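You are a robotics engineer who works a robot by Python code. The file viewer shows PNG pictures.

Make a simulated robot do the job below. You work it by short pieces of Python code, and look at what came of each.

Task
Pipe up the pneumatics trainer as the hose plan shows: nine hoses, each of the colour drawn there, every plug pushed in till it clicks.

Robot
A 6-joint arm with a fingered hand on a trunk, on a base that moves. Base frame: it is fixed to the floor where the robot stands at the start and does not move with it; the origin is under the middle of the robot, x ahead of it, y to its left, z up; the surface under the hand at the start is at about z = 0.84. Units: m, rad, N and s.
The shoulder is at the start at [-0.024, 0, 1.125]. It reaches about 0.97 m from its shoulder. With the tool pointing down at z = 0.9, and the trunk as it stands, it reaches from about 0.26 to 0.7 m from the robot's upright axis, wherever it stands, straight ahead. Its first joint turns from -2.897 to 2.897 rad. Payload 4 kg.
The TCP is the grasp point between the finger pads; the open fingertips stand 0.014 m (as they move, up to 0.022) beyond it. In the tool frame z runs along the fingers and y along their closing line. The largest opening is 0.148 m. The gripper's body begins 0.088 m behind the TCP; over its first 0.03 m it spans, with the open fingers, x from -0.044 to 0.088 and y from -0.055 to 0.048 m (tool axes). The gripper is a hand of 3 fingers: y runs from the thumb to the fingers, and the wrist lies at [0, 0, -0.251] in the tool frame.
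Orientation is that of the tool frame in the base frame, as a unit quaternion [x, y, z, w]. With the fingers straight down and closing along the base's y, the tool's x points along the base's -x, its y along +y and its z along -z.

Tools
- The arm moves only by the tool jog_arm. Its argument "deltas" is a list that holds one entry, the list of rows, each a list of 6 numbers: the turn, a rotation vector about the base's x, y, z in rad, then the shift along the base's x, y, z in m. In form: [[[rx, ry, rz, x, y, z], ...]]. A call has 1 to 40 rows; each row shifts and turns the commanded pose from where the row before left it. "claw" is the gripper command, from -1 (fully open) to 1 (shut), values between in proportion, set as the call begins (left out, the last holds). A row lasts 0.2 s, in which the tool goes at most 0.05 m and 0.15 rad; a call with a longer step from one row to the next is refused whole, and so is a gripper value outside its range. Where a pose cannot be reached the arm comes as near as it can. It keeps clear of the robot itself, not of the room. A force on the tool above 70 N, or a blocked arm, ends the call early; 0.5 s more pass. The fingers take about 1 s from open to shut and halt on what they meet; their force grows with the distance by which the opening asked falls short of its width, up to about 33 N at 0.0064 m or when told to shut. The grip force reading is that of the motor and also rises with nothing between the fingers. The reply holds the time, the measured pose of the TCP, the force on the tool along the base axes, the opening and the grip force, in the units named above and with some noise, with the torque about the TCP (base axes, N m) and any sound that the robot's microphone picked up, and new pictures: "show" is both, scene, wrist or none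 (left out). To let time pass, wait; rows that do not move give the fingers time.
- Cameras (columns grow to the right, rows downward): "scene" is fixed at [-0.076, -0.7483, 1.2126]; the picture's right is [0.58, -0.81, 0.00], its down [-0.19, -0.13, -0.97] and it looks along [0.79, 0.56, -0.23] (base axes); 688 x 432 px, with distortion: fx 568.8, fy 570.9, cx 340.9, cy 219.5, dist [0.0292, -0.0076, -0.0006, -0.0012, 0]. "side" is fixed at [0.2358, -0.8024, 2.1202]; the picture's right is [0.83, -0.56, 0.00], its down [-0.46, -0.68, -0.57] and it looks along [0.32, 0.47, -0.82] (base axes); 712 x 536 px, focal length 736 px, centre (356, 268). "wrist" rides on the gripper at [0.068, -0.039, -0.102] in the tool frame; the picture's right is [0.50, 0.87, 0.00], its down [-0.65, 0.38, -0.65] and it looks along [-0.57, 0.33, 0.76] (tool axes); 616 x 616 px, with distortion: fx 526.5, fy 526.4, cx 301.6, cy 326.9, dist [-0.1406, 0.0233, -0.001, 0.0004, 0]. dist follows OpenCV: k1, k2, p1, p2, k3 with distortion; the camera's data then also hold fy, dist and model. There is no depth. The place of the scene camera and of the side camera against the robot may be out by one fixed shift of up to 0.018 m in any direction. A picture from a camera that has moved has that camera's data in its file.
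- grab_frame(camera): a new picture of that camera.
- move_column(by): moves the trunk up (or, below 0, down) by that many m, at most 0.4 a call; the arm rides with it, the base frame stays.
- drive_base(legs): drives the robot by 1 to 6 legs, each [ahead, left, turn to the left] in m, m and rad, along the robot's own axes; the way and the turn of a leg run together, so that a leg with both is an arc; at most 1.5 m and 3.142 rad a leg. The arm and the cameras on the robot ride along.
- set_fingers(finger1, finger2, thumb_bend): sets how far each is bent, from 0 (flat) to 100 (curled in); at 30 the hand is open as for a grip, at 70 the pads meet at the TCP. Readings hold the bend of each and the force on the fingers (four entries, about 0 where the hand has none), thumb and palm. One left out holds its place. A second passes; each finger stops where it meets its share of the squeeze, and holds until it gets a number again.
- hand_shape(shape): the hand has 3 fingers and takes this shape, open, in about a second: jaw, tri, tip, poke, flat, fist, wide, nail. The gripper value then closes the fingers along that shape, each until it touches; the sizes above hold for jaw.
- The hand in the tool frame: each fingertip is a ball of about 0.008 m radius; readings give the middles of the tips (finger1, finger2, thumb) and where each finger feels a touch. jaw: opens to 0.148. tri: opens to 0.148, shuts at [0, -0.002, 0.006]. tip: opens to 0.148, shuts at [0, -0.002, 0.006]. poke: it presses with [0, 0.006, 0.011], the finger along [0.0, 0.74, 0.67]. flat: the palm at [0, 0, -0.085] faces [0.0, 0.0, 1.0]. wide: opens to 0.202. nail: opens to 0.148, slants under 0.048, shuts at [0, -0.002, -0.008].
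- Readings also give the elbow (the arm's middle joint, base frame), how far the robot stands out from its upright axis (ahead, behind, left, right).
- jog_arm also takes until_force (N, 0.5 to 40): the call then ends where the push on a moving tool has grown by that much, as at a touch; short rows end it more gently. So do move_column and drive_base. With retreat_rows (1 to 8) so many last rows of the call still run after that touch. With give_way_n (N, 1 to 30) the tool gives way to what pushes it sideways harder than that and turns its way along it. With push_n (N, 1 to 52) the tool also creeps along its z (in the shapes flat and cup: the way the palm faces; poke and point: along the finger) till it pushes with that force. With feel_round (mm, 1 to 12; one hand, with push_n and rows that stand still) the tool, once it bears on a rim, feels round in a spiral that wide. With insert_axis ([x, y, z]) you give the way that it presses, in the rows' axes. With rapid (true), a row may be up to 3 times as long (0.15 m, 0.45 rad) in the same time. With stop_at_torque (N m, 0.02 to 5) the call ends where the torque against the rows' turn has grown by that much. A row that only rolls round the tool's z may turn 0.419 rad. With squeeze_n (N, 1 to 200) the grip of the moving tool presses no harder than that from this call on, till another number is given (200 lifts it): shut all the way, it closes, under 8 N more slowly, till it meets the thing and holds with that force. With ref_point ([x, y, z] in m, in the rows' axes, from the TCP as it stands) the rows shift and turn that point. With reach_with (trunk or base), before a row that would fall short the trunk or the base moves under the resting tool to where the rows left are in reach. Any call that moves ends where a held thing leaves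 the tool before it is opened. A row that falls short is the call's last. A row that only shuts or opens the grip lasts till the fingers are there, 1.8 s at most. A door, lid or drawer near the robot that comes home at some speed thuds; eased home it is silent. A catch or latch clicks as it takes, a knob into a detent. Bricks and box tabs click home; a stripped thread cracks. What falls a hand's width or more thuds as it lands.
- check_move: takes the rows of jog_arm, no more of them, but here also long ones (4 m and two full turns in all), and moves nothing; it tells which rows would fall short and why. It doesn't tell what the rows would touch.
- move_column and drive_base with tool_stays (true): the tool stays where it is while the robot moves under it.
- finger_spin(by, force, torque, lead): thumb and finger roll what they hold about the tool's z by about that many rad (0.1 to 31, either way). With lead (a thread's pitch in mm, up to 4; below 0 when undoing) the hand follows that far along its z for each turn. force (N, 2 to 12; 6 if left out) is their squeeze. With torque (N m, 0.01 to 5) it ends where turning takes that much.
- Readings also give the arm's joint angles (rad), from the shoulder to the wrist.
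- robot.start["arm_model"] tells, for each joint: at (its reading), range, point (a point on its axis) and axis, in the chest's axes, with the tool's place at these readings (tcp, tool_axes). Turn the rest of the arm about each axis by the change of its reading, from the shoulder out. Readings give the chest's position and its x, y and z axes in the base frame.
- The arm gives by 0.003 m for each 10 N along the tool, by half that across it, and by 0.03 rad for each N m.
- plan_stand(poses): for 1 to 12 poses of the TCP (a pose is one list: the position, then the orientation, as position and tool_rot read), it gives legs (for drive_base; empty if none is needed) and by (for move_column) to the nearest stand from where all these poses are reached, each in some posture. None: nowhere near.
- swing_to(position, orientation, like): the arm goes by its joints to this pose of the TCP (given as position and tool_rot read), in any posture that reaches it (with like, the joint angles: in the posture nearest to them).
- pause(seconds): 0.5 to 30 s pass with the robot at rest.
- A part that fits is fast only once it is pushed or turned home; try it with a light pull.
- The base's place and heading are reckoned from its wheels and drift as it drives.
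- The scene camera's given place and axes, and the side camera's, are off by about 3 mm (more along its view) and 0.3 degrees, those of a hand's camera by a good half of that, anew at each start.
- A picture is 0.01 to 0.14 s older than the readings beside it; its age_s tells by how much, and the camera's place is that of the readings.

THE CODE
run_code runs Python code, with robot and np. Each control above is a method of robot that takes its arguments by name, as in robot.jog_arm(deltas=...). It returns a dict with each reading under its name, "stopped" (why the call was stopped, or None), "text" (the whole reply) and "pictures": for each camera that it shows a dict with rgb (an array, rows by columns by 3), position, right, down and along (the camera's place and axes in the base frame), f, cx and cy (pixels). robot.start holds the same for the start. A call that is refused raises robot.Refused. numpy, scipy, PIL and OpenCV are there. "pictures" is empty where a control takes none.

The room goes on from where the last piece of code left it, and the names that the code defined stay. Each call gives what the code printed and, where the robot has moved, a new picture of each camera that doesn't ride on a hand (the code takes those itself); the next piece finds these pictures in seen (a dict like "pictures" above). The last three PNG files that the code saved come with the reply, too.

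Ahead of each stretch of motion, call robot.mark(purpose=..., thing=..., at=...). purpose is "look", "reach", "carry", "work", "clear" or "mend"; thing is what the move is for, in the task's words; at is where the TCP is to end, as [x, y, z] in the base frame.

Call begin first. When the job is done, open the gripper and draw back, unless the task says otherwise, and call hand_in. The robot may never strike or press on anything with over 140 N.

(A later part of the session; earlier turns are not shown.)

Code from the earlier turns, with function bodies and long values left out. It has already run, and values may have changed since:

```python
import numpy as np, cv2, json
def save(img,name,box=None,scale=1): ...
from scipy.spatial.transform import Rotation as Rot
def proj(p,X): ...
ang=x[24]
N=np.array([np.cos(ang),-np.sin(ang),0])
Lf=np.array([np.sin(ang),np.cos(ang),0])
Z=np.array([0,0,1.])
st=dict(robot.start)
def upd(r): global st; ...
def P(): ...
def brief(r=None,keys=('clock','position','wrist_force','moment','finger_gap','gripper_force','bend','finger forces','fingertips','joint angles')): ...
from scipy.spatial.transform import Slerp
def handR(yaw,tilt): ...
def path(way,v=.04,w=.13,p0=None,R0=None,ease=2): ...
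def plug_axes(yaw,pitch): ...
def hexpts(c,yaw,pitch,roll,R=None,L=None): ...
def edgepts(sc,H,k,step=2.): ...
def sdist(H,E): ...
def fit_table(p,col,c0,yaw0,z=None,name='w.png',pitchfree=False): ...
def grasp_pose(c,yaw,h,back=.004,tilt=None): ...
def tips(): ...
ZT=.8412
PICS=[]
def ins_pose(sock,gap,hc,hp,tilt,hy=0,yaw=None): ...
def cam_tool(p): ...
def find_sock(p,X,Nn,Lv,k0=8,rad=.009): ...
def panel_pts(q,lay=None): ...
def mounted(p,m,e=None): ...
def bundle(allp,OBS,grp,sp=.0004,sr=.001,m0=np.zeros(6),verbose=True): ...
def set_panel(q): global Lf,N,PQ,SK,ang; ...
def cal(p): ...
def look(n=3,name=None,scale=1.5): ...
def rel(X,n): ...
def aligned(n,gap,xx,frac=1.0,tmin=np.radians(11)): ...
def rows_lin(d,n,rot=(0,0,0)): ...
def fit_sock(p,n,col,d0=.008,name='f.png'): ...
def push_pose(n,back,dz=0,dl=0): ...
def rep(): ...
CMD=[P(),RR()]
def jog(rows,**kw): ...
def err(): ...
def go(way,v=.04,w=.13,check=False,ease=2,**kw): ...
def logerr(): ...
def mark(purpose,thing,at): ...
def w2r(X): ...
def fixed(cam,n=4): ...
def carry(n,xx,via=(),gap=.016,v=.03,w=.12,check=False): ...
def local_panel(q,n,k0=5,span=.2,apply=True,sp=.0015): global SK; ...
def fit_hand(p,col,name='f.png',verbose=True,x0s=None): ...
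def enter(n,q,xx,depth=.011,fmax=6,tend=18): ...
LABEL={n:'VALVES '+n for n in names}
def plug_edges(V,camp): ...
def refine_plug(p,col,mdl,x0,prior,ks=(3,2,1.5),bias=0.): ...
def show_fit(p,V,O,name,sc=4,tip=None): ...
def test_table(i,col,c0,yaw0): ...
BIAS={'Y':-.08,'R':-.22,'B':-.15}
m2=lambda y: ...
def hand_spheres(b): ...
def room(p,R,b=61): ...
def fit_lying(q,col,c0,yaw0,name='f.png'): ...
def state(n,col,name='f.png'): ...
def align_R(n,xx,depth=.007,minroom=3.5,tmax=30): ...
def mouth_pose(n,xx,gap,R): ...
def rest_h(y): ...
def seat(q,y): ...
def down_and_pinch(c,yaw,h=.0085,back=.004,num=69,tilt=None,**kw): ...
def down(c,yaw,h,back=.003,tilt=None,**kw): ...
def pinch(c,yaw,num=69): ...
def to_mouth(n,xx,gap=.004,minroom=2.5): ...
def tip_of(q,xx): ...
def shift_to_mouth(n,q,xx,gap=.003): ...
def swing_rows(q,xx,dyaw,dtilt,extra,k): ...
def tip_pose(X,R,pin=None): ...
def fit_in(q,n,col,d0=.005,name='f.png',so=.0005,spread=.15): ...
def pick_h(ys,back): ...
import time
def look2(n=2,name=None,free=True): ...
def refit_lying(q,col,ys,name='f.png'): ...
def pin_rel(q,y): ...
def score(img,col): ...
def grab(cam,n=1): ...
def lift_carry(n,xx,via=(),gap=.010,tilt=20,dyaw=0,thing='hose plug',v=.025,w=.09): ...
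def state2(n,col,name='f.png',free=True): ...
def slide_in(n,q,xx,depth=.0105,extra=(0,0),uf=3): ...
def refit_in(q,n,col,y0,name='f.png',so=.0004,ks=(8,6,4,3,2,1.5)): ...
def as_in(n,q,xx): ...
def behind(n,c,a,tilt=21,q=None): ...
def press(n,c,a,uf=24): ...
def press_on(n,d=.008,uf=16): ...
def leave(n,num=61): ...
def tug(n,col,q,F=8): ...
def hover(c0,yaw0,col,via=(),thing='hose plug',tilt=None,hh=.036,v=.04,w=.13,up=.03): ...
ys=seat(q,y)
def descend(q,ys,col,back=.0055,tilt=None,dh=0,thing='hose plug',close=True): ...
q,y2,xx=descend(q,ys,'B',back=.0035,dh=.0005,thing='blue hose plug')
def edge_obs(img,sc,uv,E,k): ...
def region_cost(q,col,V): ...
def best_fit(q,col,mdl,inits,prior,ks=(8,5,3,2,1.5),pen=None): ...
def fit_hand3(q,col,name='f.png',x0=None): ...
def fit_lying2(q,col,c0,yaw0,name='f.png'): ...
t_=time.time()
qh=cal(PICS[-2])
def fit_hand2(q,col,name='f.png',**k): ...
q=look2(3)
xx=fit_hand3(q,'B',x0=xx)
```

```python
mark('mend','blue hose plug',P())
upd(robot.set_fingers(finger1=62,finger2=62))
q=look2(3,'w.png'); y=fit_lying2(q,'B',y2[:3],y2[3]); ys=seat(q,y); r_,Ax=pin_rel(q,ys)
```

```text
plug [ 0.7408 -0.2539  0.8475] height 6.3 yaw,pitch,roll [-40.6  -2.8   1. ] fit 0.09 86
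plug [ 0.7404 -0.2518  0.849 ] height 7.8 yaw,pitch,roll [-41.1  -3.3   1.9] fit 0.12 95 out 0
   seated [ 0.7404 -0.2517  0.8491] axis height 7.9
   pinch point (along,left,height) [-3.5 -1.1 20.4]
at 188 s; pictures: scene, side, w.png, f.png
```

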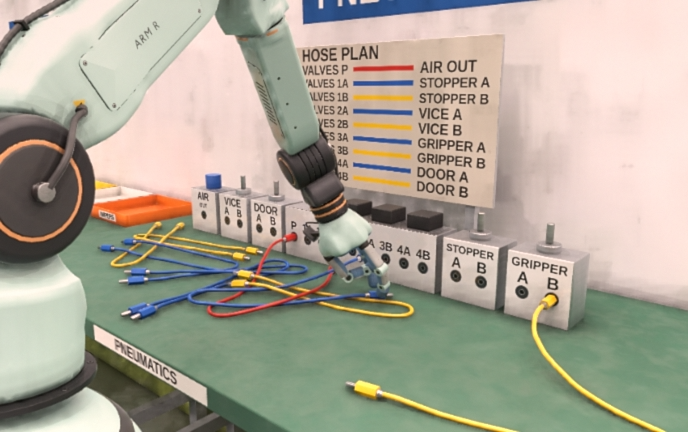

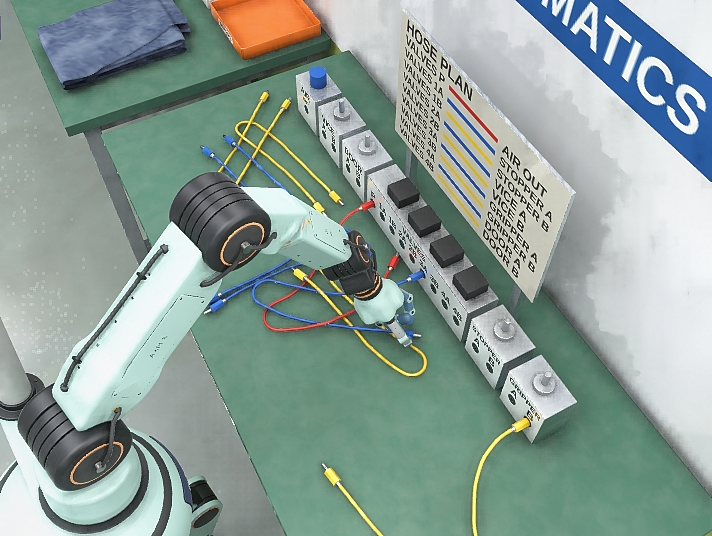

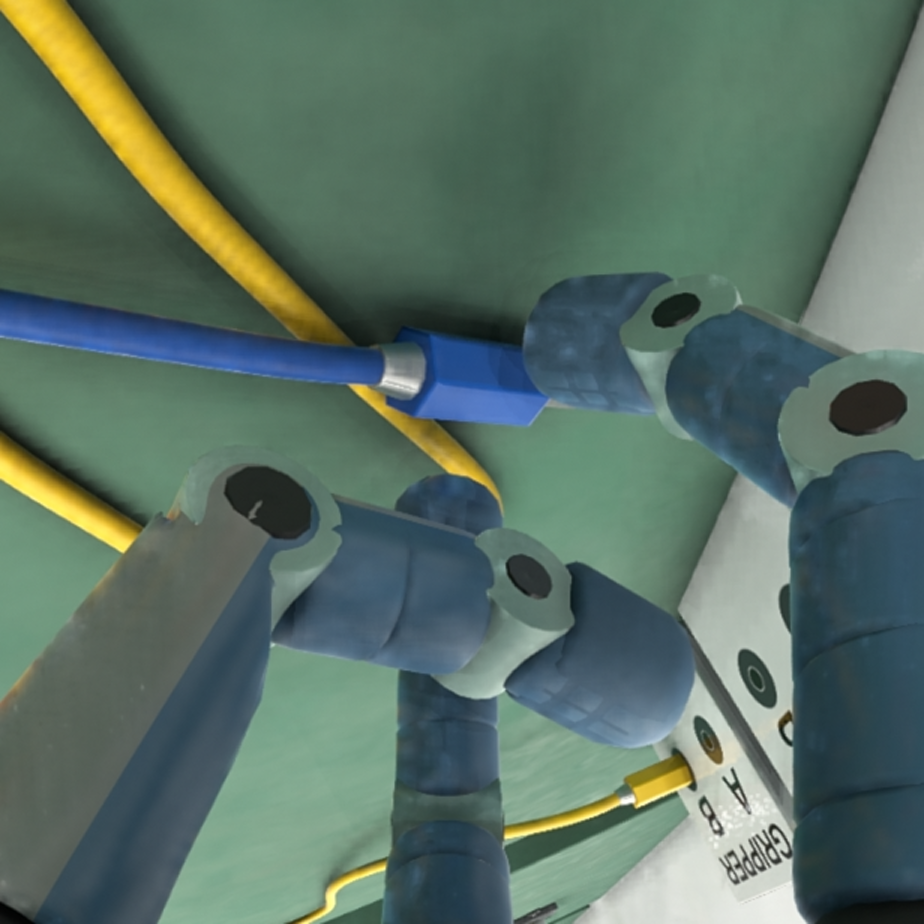

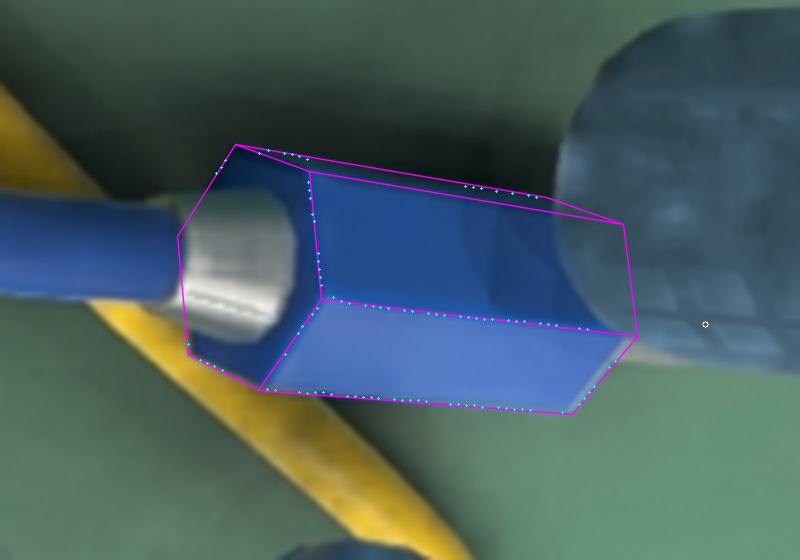

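```python
def pinch(c,yaw,num=(69,69)):
    a,b,_=plug_axes(yaw,0)
    upd(robot.set_fingers(finger1=num[0],finger2=num[1])); brief(keys=('clock','wrist_force','bend','finger forces','fingertips'))
def grip_info(xx):
    a=plug_axes(np.pi/2+xx[3],xx[4])[0]; d=xx[:3]-np.array(st['fingertips'])[:2].mean(0); print('   grip along,below',round(d@a*1e3,1),round(np.linalg.norm(d-a*(d@a))*1e3,1))
e=np.array([-.0035,0,.0115])-r_
jog(rows_lin(e@Ax,3)+[[0]*6]); brief(keys=('wrist_force',))
q=look2(3); y2=refit_lying(q,'B',ys); r_,Ax=pin_rel(q,y2)
pinch(y2[:3],y2[3],(70.5,69)); q=look2(3,free=False); xx=fit_hand3(q,'B'); grip_info(xx)
```

```text
stopped: None | wrist_force: [-0.6, -0.1, 0.2]
  >> ["joints allow a turn about the tool's z of: [1.222, -4.712]"]
   refit [ 740.4 -251.6  849.1] free z off -4.6 [-39.5  -1.5  -1.7] fit 0.09 92
   pinch point (along,left,height) [-3.5  0.3 11.1]
stopped: None | clock: 190.3 | wrist_force: [0.5, -0.5, 8.4] | bend: [70.0, 64.0, 100.0] | finger forces: [8.2, 5.4, 0.1, 0.1, 0.0, 0.0] | fingertips: [[0.0069, 0.0021, 0.0061], [-0.0151, 0.0081, 0.0087], [0.0001, 0.028, -0.0383]]
  >> ['mean force: [0.01, -1.21, 5.97]', 'touch: [[0.0028, 0.0029, 0.0121], [-0.0097, 0.0056, 0.011], -]']
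in hand: centre [-3.3  6.4 12.6] rel tips [0.8 1.3 5.2] yaw,pitch,roll [-0.4 27.3  6.9] fit 0.08 51 out 79 sd [0.2 0.1 0.3 0.3 0.2 0.6]
   grip along,below 3.6 4.1
at 191 s; pictures: scene, side, f.png
```

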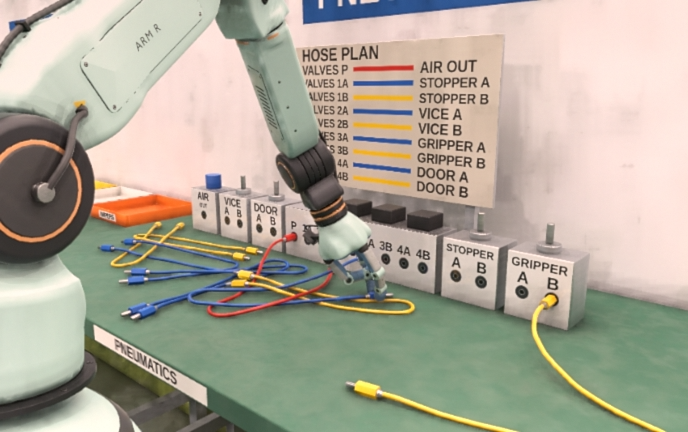

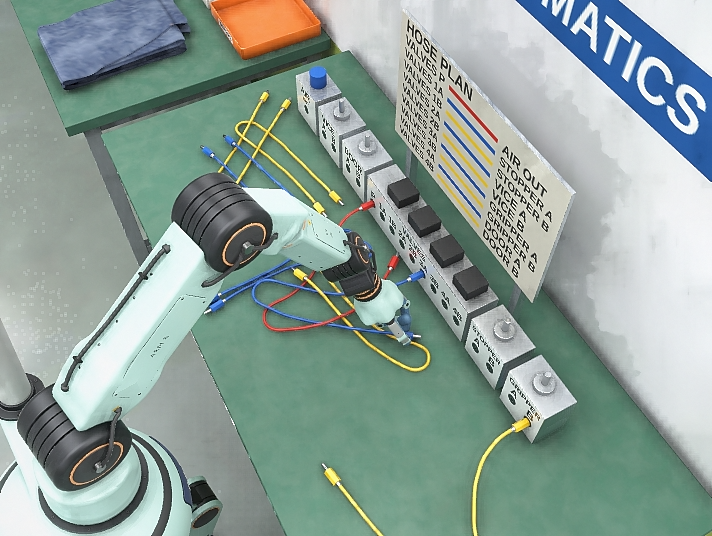

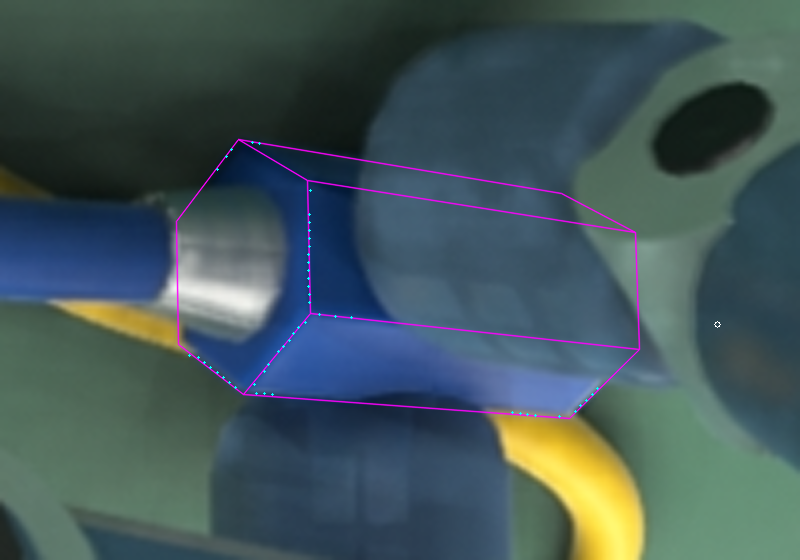

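```python
CUR='GA'
def run_rows(rows,b=68,minroom=4,**kw):
    pp=CMD[0].copy(); Rr=CMD[1].copy(); rm=[]
    for w_ in rows: pp=pp+w_[3:]; Rr=Rot.from_rotvec(w_[:3]).as_matrix()@Rr; rm.append(room(pp,Rr,b)[0])
    t=robot.check_move(deltas=[rows[:40]])['text'].split('\n')[0]; print(len(rows),'rows, least room',min(rm),t)
    assert min(rm)>minroom and 'every row is in reach' in t
    for i in range(0,len(rows),40):
        r=jog(rows[i:i+40],**kw)
        if r['stopped']: break
    brief(keys=('clock','wrist_force','bend','finger forces','fingertips','joint angles')); return r
LIFT2=[.001,.001,.0015,.002,.003,.005,.007]
Rt=handR(-ang,np.radians(21)); sl=Slerp([0,1],Rot.from_matrix([CMD[1],Rt])); p0=CMD[0]+Z*sum(LIFT2)
pe=SK['GA']-N*.085+Lf*.000+Z*-.002
way=[(np.array([.722,-.34,.876]),handR(np.radians(-52),np.radians(25))),(np.array([.695,-.44,.878]),handR(np.radians(-42),np.radians(24))),(np.array([.695,-.474,.880]),handR(np.radians(-22),np.radians(22))),(pe,Rt)]
mark('carry','blue hose plug to '+LABEL['GA'],pe)
r=run_rows([[0,0,0,0,0,z] for z in LIFT2]+path(way,.022,.09,p0=p0,R0=CMD[1]))
q,xx=state2('GA','B')
```

```text
26 rows, least room 57.7 every row is in reach
stopped: stopped in row 8: the held thing left the tool; the commanded pose is now the measured one | clock: 192.6 | wrist_force: [0.2, -0.2, 0.3] | bend: [69.0, 72.0, 100.0] | finger forces: [0.0, 0.0, 0.0, 0.0, 0.0, 0.0] | fingertips: [[0.0088, 0.0035, 0.0079], [-0.004, 0.0006, 0.0036], [-0.0008, 0.0291, -0.0397]] | joint angles: [-0.136, 0.642, 0.0, 1.803, -0.972, 0.438, 1.731]
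  >> ["joints allow a turn about the tool's z of: [1.222, -4.712]", 'stopped in row 8: the held thing left the tool; the commanded pose is now the measured one']
   seen ['4B', 'GA'] panel shift (N,L,Z) [-0.1 -0.9  0.3] res 0.7
in hand: centre [ 1.7  0.4 21.1] rel tips [-0.7 -1.6 15.4] yaw,pitch,roll [-5.1 25.8 -1. ] fit 0.19 38 out 0 sd [0.4 0.2 0.7 0.8 0.8 0.7]
tip rel GA [-62.6 215.  -34.2] meets face at [177.9 -34.3] dir left,up deg [-30.7  -0. ] room 66.8 grip along,below 5.2 14.6
at 193 s; pictures: scene, side, f.png
```

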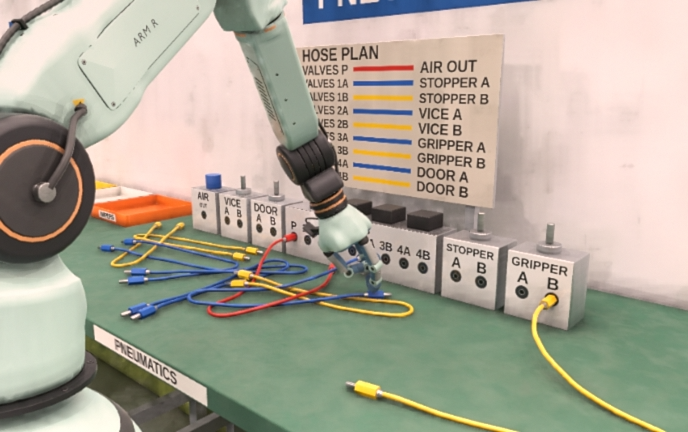

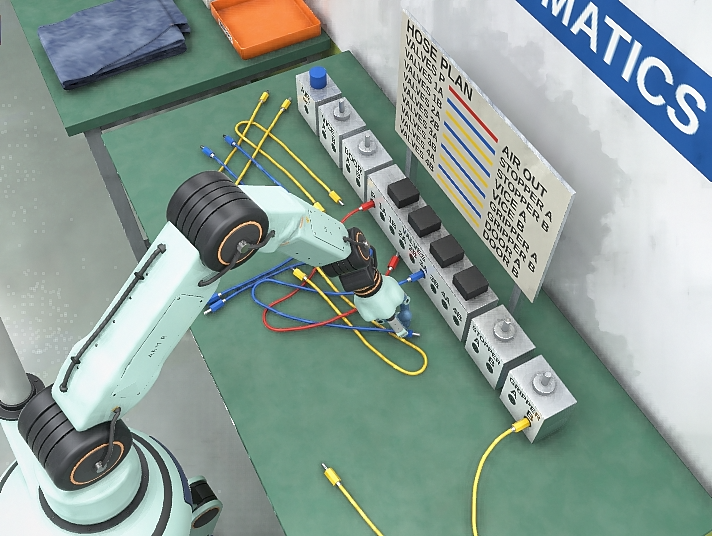

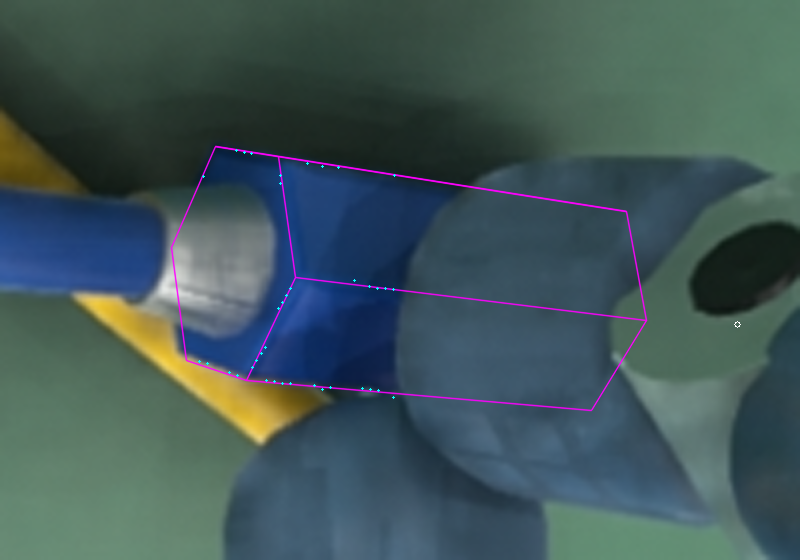

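```python
mark('mend','blue hose plug',P())
upd(robot.set_fingers(finger1=62,finger2=62))
q=look2(3,'w.png'); y=fit_lying2(q,'B',y2[:3],y2[3]); ys=seat(q,y); r_,Ax=pin_rel(q,ys)
g,Rg=grasp_pose(ys[:3],ys[3],ZT+.0142,.003)
go([(g+(CMD[0]-q['B'])*.5,Rg)],v=.008); q=look2(3); y2=refit_lying(q,'B',ys); r_,Ax=pin_rel(q,y2)
pinch(y2[:3],y2[3],(69,69)); q=look2(3,free=False); xx=fit_hand3(q,'B'); grip_info(xx)
```

```text
plug [ 0.7388 -0.249   0.8483] height 7.1 yaw,pitch,roll [-41.5  -5.2  -0.1] fit 0.1 111
plug [ 0.739  -0.2489  0.8485] height 7.3 yaw,pitch,roll [-39.7  -2.9  -0. ] fit 0.07 105 out 0
   seated [ 0.7389 -0.2486  0.8488] axis height 7.6
   pinch point (along,left,height) [-1.6 -1.3 27.2]
   refit [ 738.5 -247.8  848.8] free z off -0.5 [-41.3  -4.8   0.4] fit 0.13 102
   pinch point (along,left,height) [-2.  -0.7 13.8]
stopped: None | clock: 196.2 | wrist_force: [1.2, -2.1, 3.5] | bend: [68.0, 68.0, 100.0] | finger forces: [8.8, 9.9, 0.0, 0.1, 0.1, 0.0] | fingertips: [[0.0103, 0.0048, 0.0074], [-0.0109, 0.0045, 0.0066], [0.0007, 0.0292, -0.038]]
  >> ['mean force: [0.33, -1.03, 2.34]', 'touch: [[0.0063, 0.0055, 0.0136], [-0.0066, 0.0072, 0.0139], -]']
in hand: centre [ 0.   3.4 12.1] rel tips [ 0.3 -1.2  5.1] yaw,pitch,roll [ 1.7 27.3 -0. ] fit 0.07 59 out 44 sd [0.2 0.1 0.3 0.3 0.2 0.4]
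   grip along,below 1.2 5.1
at 196 s; pictures: scene, side, w.png, f.png
```

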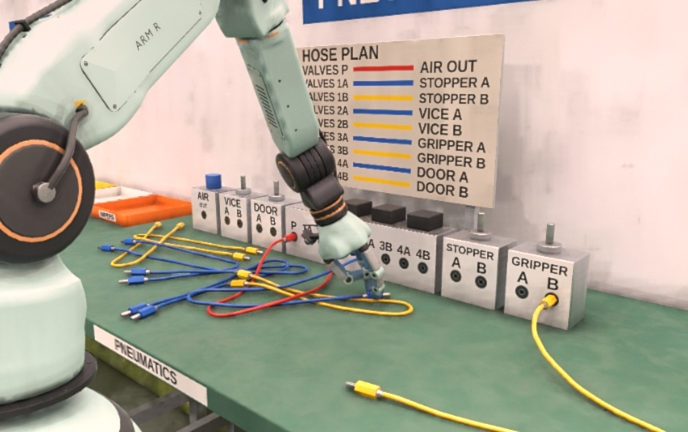

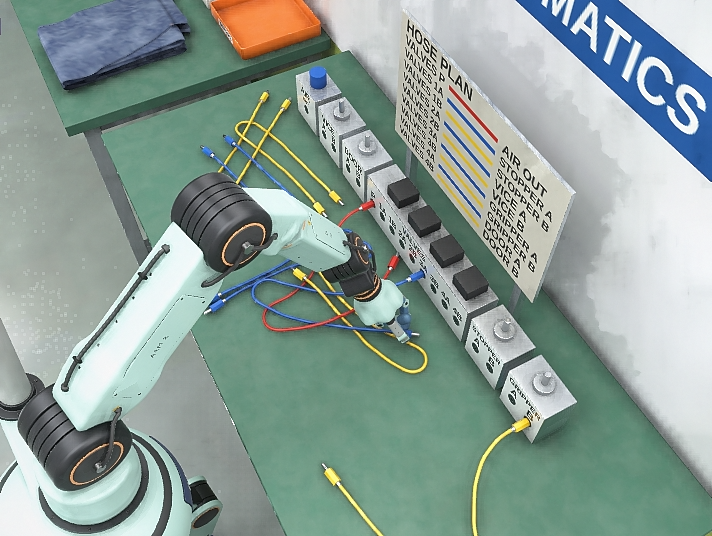

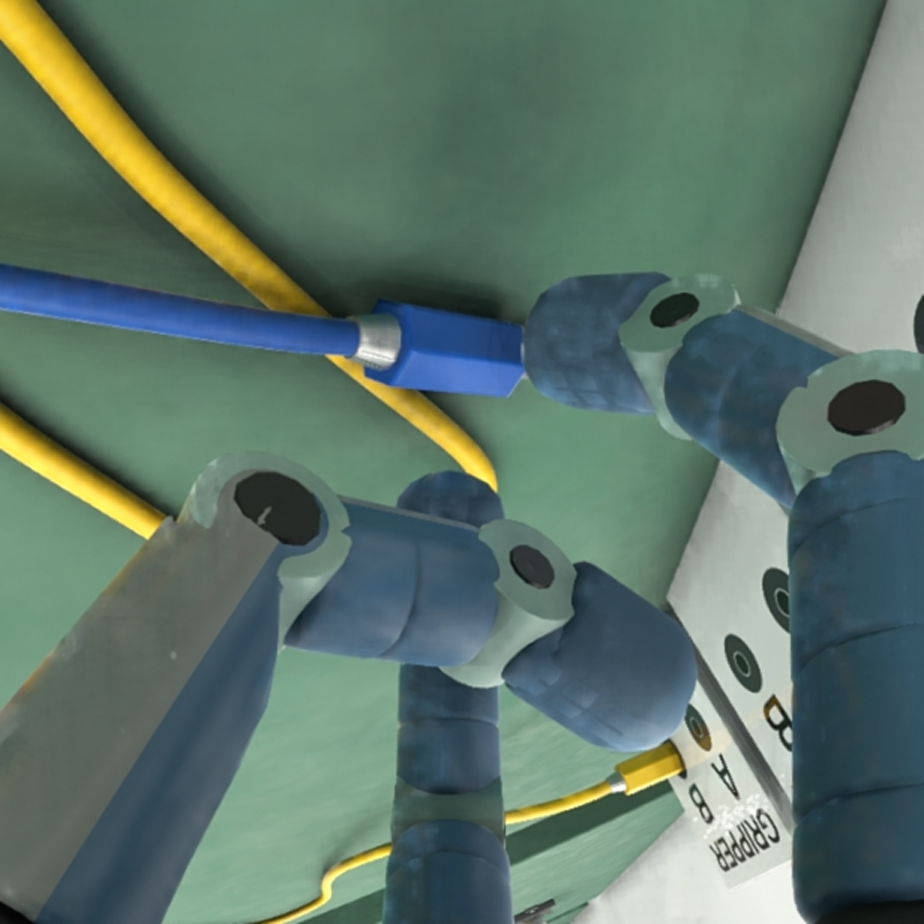

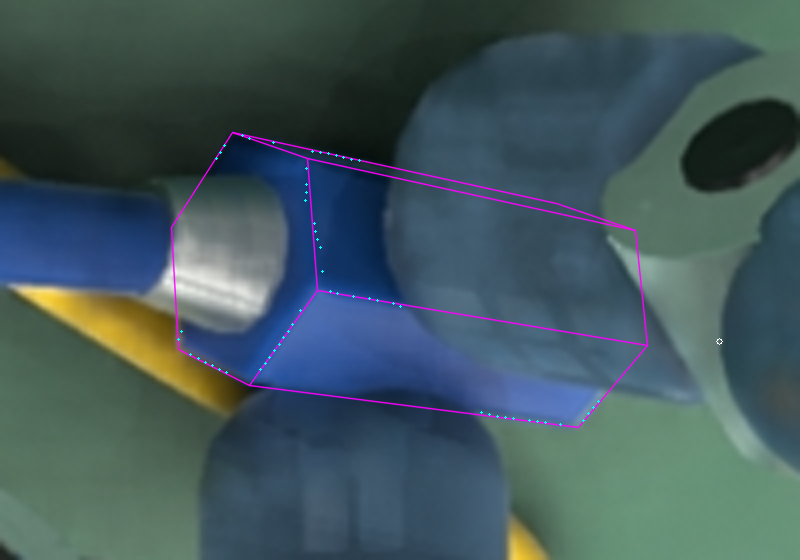

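```python
a_=plug_axes(y2[3],0)[0]
mark('carry','blue hose plug to '+LABEL['GA'],pe)
rows=[[0,0,0,0,0,.001],[0,0,0,0,0,.0015]]+[list(np.r_[0,0,0,a_*s_+Z*z_]) for s_,z_ in ((.001,.002),(.004,.003),(.007,.003),(.008,.002),(.006,.001))]
r=run_rows(rows); q=look2(3); xx=fit_hand3(q,'B',x0=xx); grip_info(xx)
```

```text
7 rows, least room 46.4 every row is in reach
stopped: stopped in row 6: the held thing left the tool; the commanded pose is now the measured one | clock: 197.8 | wrist_force: [0.5, -0.5, 0.6] | bend: [69.0, 67.0, 100.0] | finger forces: [0.1, 0.0, 0.0, 0.1, 0.0, 0.1] | fingertips: [[0.0091, 0.0048, 0.0066], [-0.0101, 0.0053, 0.0068], [0.0001, 0.0289, -0.039]] | joint angles: [-0.122, 0.653, 0.0, 1.796, -0.984, 0.415, 1.703]
  >> ["joints allow a turn about the tool's z of: [1.222, -4.712]", 'stopped in row 6: the held thing left the tool; the commanded pose is now the measured one']
in hand: centre [-0.2  3.5 14.5] rel tips [ 0.3 -1.5  7.8] yaw,pitch,roll [12.2 12.6 11.6] fit 0.14 20 out 239 sd [0.5 0.2 0.9 0.5 0.6 0.7]
   grip along,below 0.2 8.0
at 198 s; pictures: scene, side, f.png
```

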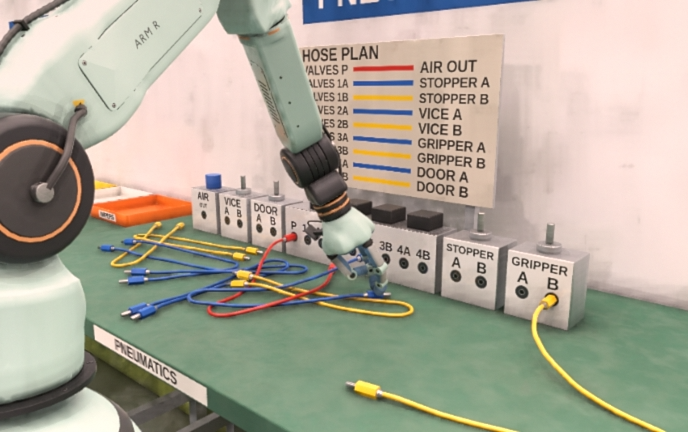

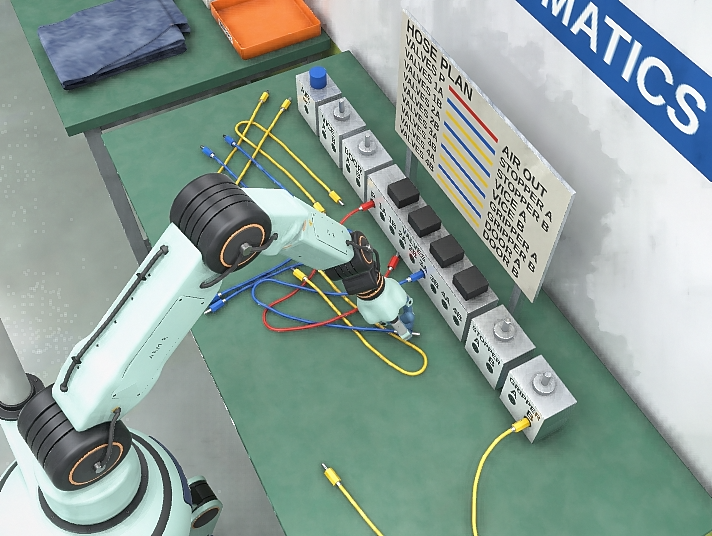

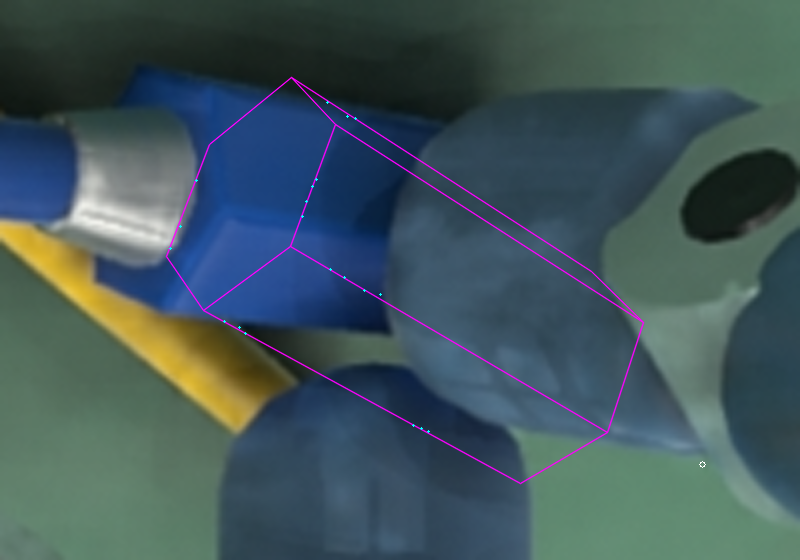

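```python
mark('mend','blue hose plug',P())
upd(robot.set_fingers(finger1=62,finger2=62))
q=look2(3,'w.png'); y=fit_lying2(q,'B',y2[:3],y2[3]); ys=seat(q,y); r_,Ax=pin_rel(q,ys)
a_,b_,_=plug_axes(ys[3],0)
g,Rg=grasp_pose(ys[:3],ys[3],ZT+.0125,.003); g2,Rg2=grasp_pose(ys[:3]+b_*.026,ys[3]+.12,ZT+.0125,.004)
go([(g+b_*.002+Z*.002,Rg),(g+b_*.008,Rg),(g2,Rg2)],v=.007); brief(keys=('wrist_force','finger forces'))
q=look2(3,'w.png'); y=fit_lying2(q,'B',ys[:3]+b_*.02,ys[3]+.15); ys=seat(q,y); r_,Ax=pin_rel(q,ys)
```

```text
plug [ 0.7397 -0.2482  0.8476] height 6.4 yaw,pitch,roll [-39.5  -3.5   1.7] fit 0.11 111
plug [ 0.7398 -0.248   0.8478] height 6.6 yaw,pitch,roll [-38.9  -2.7   1.5] fit 0.11 108 out 3
   seated [ 0.7395 -0.2468  0.8489] axis height 7.7
   pinch point (along,left,height) [ 5.4 -2.5 22.2]
stopped: None | wrist_force: [0.0, 0.0, -0.8] | finger forces: [0.1, 0.2, 0.0, 0.0, 0.0, 0.1]
  >> ["joints allow a turn about the tool's z of: [1.396, -4.712]"]
plug [ 0.7531 -0.2365  0.8451] height 3.9 yaw,pitch,roll [-25.8  -1.7  -1.7] fit 0.13 117
plug [ 0.7525 -0.2354  0.8457] height 4.5 yaw,pitch,roll [-25.   -0.9  -0.9] fit 0.1 117 out 19
   seated [ 0.7513 -0.2318  0.8484] axis height 7.2
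   pinch point (along,left,height) [-2.8  7.2 12.1]
at 201 s; pictures: scene, side, w.png, f.png
```

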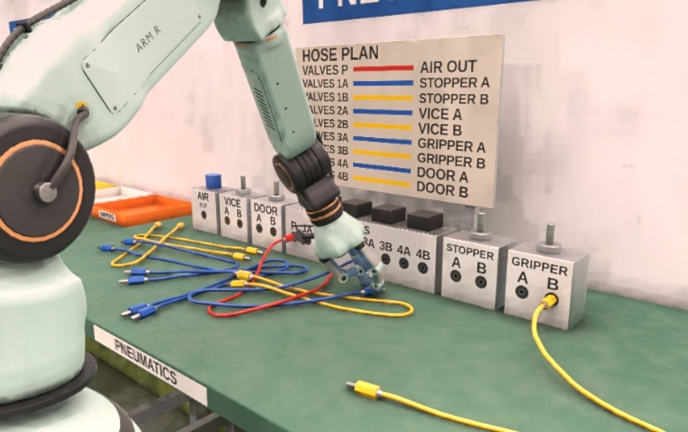

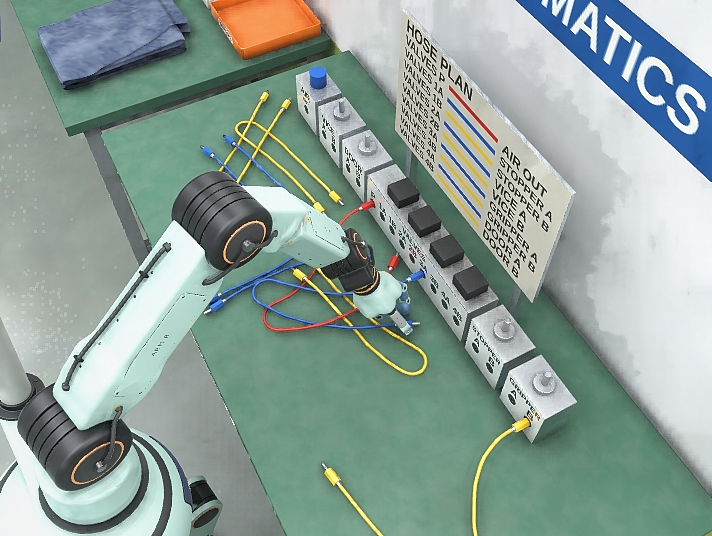

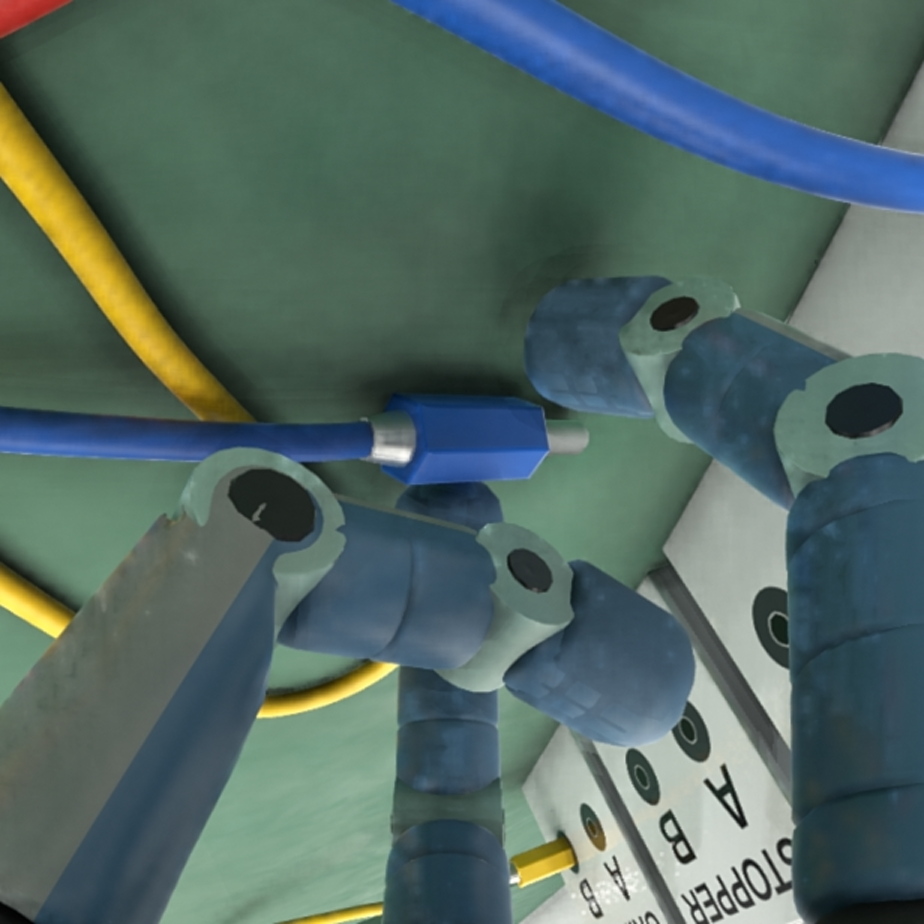

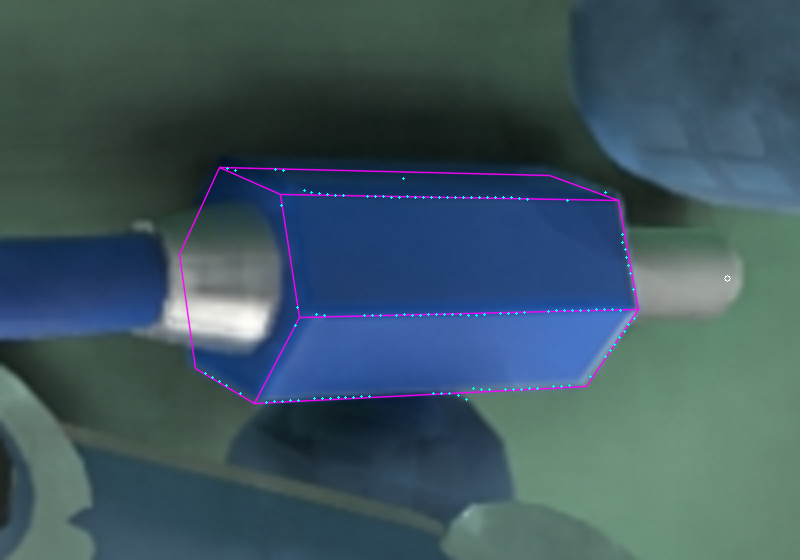

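```python
def descend(q,ys,col,back=.0055,tilt=None,dh=0,thing='hose plug',close=True,purpose='reach'):
    h=pick_h(ys,back)+dh; g,Rg=grasp_pose(ys[:3],ys[3],ZT+h,back,tilt); print('   h',round(h*1e3,1),'room',room(g,Rg,st['bend'][0]))
    mark(purpose,thing,g)
    go([(g+(CMD[0]-q['B'])*.3,Rg)],v=.012,w=.08)
    q=look2(3); y2=refit_lying(q,col,ys); y2[:2]=(y2[:2]*.65+ys[:2]*.35); y2[3]=(y2[3]+ys[3])/2; r_,Ax=pin_rel(q,y2)
    e=np.array([-back,0,h])-r_
    if e[2]>.0013 or e[2]<-.0009 or abs(e[1])>.002 or abs(e[0])>.003:
        jog(rows_lin(e@Ax,1)+[[0]*6]); q=look2(3); y2=refit_lying(q,col,y2); r_,Ax=pin_rel(q,y2); e=np.array([-back,0,h])-r_
    if not close or abs(e[2])>.0014 or abs(e[1])>.003: print('not closing'); return q,y2,None
    pinch(y2[:3],y2[3]); q=look2(3,free=False); xx=fit_hand3(q,col)
    if xx is not None: grip_info(xx)
    return q,y2,xx
q,y2,xx=descend(q,ys,'B',thing='blue hose plug',purpose='mend')
```

```text
h 10.3 room (np.float64(60.0), 3)
   refit [ 751.4 -231.3  848.4] free z off -0.2 [-39.1  -4.4  -9.1] fit 0.1 23
   pinch point (along,left,height) [-5.7 -0.8 10.2]
stopped: None | clock: 202.8 | wrist_force: [1.0, -0.2, 5.5] | bend: [67.0, 66.0, 100.0] | finger forces: [11.1, 11.4, 0.0, 0.0, 0.0, 0.0] | fingertips: [[0.0117, 0.0054, 0.0082], [-0.0127, 0.0049, 0.0089], [0.0005, 0.0288, -0.0374]]
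  >> ['mean force: [1.18, -0.8, 3.69]', 'touch: [[0.0068, 0.0043, 0.0097], [-0.0076, 0.004, 0.0109], -]']
in hand: centre [-0.3  7.6  8. ] rel tips [ 0.2  2.4 -0.5] yaw,pitch,roll [-12.1  14.6 -18.3] fit 0.07 44 out 0 sd [0.4 0.2 0.7 0.7 0.9 1. ]
   grip along,below 2.2 1.2
at 204 s; pictures: scene, side, f.png
```

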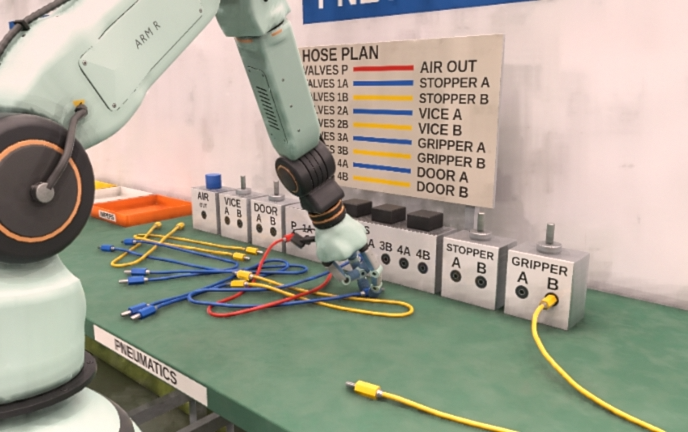

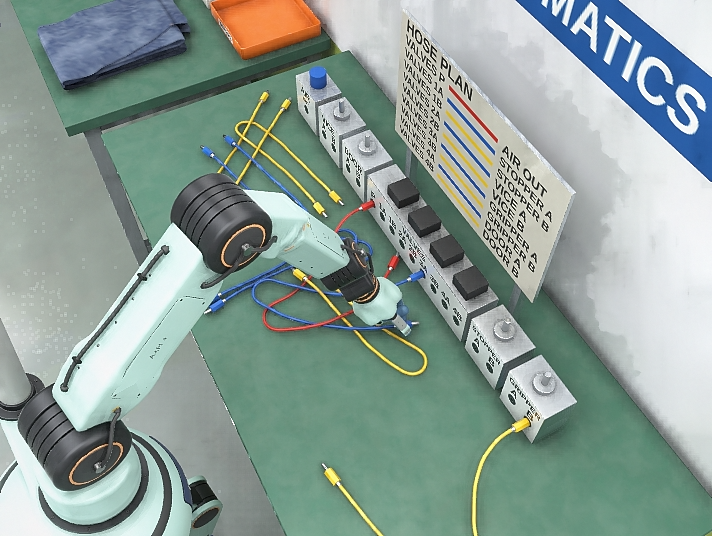

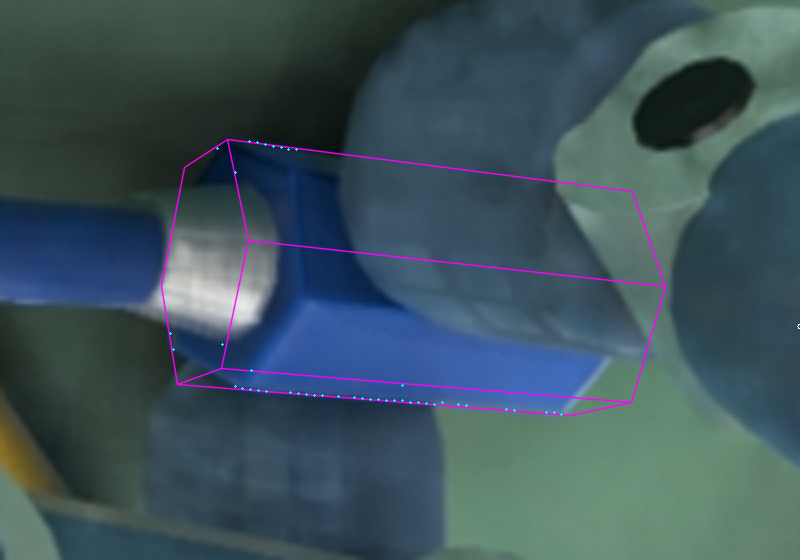

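```python
def photo_cost(q,col,V):
    if '_sc' not in q or q['_sc'][0]!=col:
        sc=score(q['rgb'],col); M=cv2.erode((sc>.55).astype(np.uint8),np.ones((3,3),np.uint8)); n_,lab=cv2.connectedComponents(M)
        f=q['rgb'].astype(np.float32); q['_sc']=(col,lab,np.log(f.sum(2)+20),(f[...,1]>f[...,2]+3)&(f[...,1]>f[...,0]+12)&(sc<.2))
    _,lab,lum,green=q['_sc']; uv=proj(q,V); L=np.zeros(lab.shape,np.uint8); cp=q['position']; c=V.mean(0)
    faces=[[i,(i+1)%6,(i+1)%6+6,i+6] for i in range(6)]+[list(range(6)),list(range(6,12))]
    for k,f in enumerate(faces):
        m=V[f].mean(0)
        if (m-c)@(cp-m)>0: cv2.fillConvexPoly(L,np.round(uv[f]*16).astype(np.int32),k+1,shift=4)
    a=V[:6].mean(0)-V[6:].mean(0); a/=np.linalg.norm(a); hs=np.zeros_like(L); u=proj(q,[V[6:].mean(0)-a*.0085,V[6:].mean(0)-a*.04]).astype(int); cv2.line(hs,tuple(u[0]),tuple(u[1]),1,36)
    ids,cn=np.unique(lab[(L>0)&(lab>0)],return_counts=True)
    if len(ids)==0: return 1e5,0
    M=np.isin(lab,ids[cn>.1*cn.max()]); near=cv2.dilate((L>0).astype(np.uint8),np.ones((41,41),np.uint8))>0
    cost=6.*(M&(L==0)&near&(hs==0)).sum()+.7*(green&(L>0)).sum(); npx=0
    for k in range(1,9):
        yy,xs=np.nonzero(M&(L==k))
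        if len(yy)<6: continue
        z=lum[yy,xs]; A=np.c_[np.ones(len(yy)),(xs-xs.mean())/30,(yy-yy.mean())/30]
        w=np.linalg.solve(A.T@A+np.diag([0,.03,.15])*len(yy),A.T@z); cost+=np.minimum(((z-A@w)/.06)**2,6).sum(); npx+=len(yy)
    return cost,npx
def best_fit(q,col,mdl,inits,prior,ks=(8,5,3,2,1.5),pen=None,verbose=False):
    res=[]
    for y0 in inits:
        for kk in (ks,ks[-3:]):
            r=refine_plug(q,col,mdl,y0,prior,ks=kk,bias=BIAS[col])
            if r[3] is None: continue
            c_,n_=photo_cost(q,col,mdl(r[0])); res.append((len(r[1])/(1+r[2]*2)-c_/25+n_/50-(pen(r[0]) if pen else 0),r,int(c_)))
    if not res: return None
    res.sort(key=lambda t:-t[0])
    if verbose:
        for t in res[:8]: print(round(t[0],1),t[2],len(t[1][1]),(t[1][0][:3]*1e3).round(1),np.degrees(t[1][0][3:]).round(1))
    return res[0]
def fit_hand3(q,col,name='f.png',x0=None,verbose=False):
    Rt,T=q['Rt'],q['T']; ft=np.array(q['st']['fingertips']); mid=(ft[0]+ft[1])/2
    mdl=lambda y: T+hexpts(y[:3],np.pi/2+y[3],y[4],y[5])@Rt.T; sc=score(q['rgb'],col); cand=[]
    rng=np.random.default_rng(0)
    for i in range(260):
        pi_=rng.uniform(-.05,.55); ya=np.clip(rng.normal(0,.16),-.5,.5); al=rng.uniform(-.001,.010); be=rng.uniform(.001,.009)
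        y0=np.r_[mid+al*plug_axes(np.pi/2+ya,pi_)[0]+be*plug_axes(np.pi/2+ya,pi_)[2],ya,pi_,rng.normal(0,.08)]
        c_,n_=photo_cost(q,col,mdl(y0)); cand.append((c_-n_*2,y0))
    cand.sort(key=lambda t:t[0]); inits=[t[1] for t in cand[:10]]+([] if x0 is None else [np.array(x0)])
    b=best_fit(q,col,mdl,inits,lambda y:np.tile((y[0]-mid[0]+.0002)/.0008*.4/3,9),pen=lambda y:3*((y[0]-mid[0])/.001)**2,verbose=verbose)
    if b is None: print('no plug in hand'); save(q['rgb'],name); return None
    y,O,md,sd=b[1]; y[5]=(y[5]+np.pi/6)%(np.pi/3)-np.pi/6
    print('in hand: centre',(y[:3]*1e3).round(1),'rel tips',((y[:3]-mid)*1000).round(1),'yaw,pitch,roll',np.degrees(y[3:]).round(1),'fit',round(md,2),len(O),'cost',b[2],'sd',(sd*[1e3,1e3,1e3,57,57,57]).round(1))
    show_fit(q,mdl(y),O,name); return y
print(plug_axes(np.pi/2,.4))
t_=time.time(); xx=fit_hand3(q,'B',verbose=True); print(time.time()-t_); grip_info(xx)
```

```text
(array([0.    , 0.9211, 0.3894]), array([-1.,  0.,  0.]), array([-0.    , -0.3894,  0.9211]))
-13.2 2996 73 [-1.8  8.1 10.5] [-0.7 26.7  1.9]
-14.0 3000 73 [-1.8  8.1 10.5] [-0.7 26.7  1.9]
-14.0 2992 75 [-1.8  8.2 10.6] [-0.7 26.7  1.9]
-116.9 5116 51 [-1.1  8.  10. ] [-2.7 24.7 19.1]
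-144.1 5761 47 [-0.5  8.4  9.6] [ 1.  28.1 17.6]
-148.3 5019 57 [-4.2 10.9 15.1] [-5.2 22.2 17.9]
-188.8 5865 11 [-0.7 14.9 11.2] [-8.  -0.9 16.2]
-189.4 6810 50 [-0.7 14.5 13.1] [-21.5   3.4  22.1]
in hand: centre [-1.8  8.1 10.5] rel tips [-1.3  3.   2. ] yaw,pitch,roll [-0.7 26.7  1.9] fit 0.05 73 cost 2996 sd [0.2 0.1 0.3 0.2 0.2 0.4]
12.341979503631592
   grip along,below 3.5 1.4
at 204 s; pictures: f.png
```

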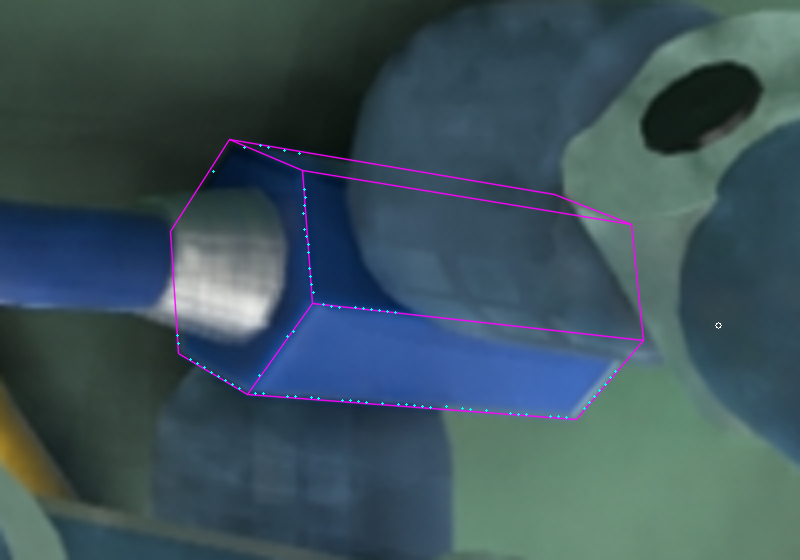

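```python
mark('carry','blue hose plug to '+LABEL['GA'],pe)
r=jog([[0,0,0,0,0,z] for z in (.0015,.002,.003,.004)]); brief(keys=('clock','wrist_force','bend','finger forces','fingertips'))
q=look2(3); xx=fit_hand3(q,'B',x0=xx); grip_info(xx)
```

```text
stopped: None | clock: 205.4 | wrist_force: [0.7, -0.3, 0.0] | bend: [69.0, 65.0, 100.0] | finger forces: [10.2, 9.6, 0.0, 0.0, 0.0, 0.0] | fingertips: [[0.0079, 0.0052, 0.0076], [-0.0145, 0.0057, 0.0075], [0.0005, 0.0288, -0.0374]]
  >> ['touch: [[0.0037, 0.0054, 0.0119], [-0.0107, 0.0051, 0.0102], -]', "joints allow a turn about the tool's z of: [1.396, -4.538]"]
in hand: centre [-3.8  8.  13.7] rel tips [-0.5  2.6  6.1] yaw,pitch,roll [ 0.5 24.5  3. ] fit 0.06 57 cost 3601 sd [0.2 0.1 0.3 0.2 0.2 0.6]
   grip along,below 4.9 4.5
at 205 s; pictures: scene, side, f.png
```

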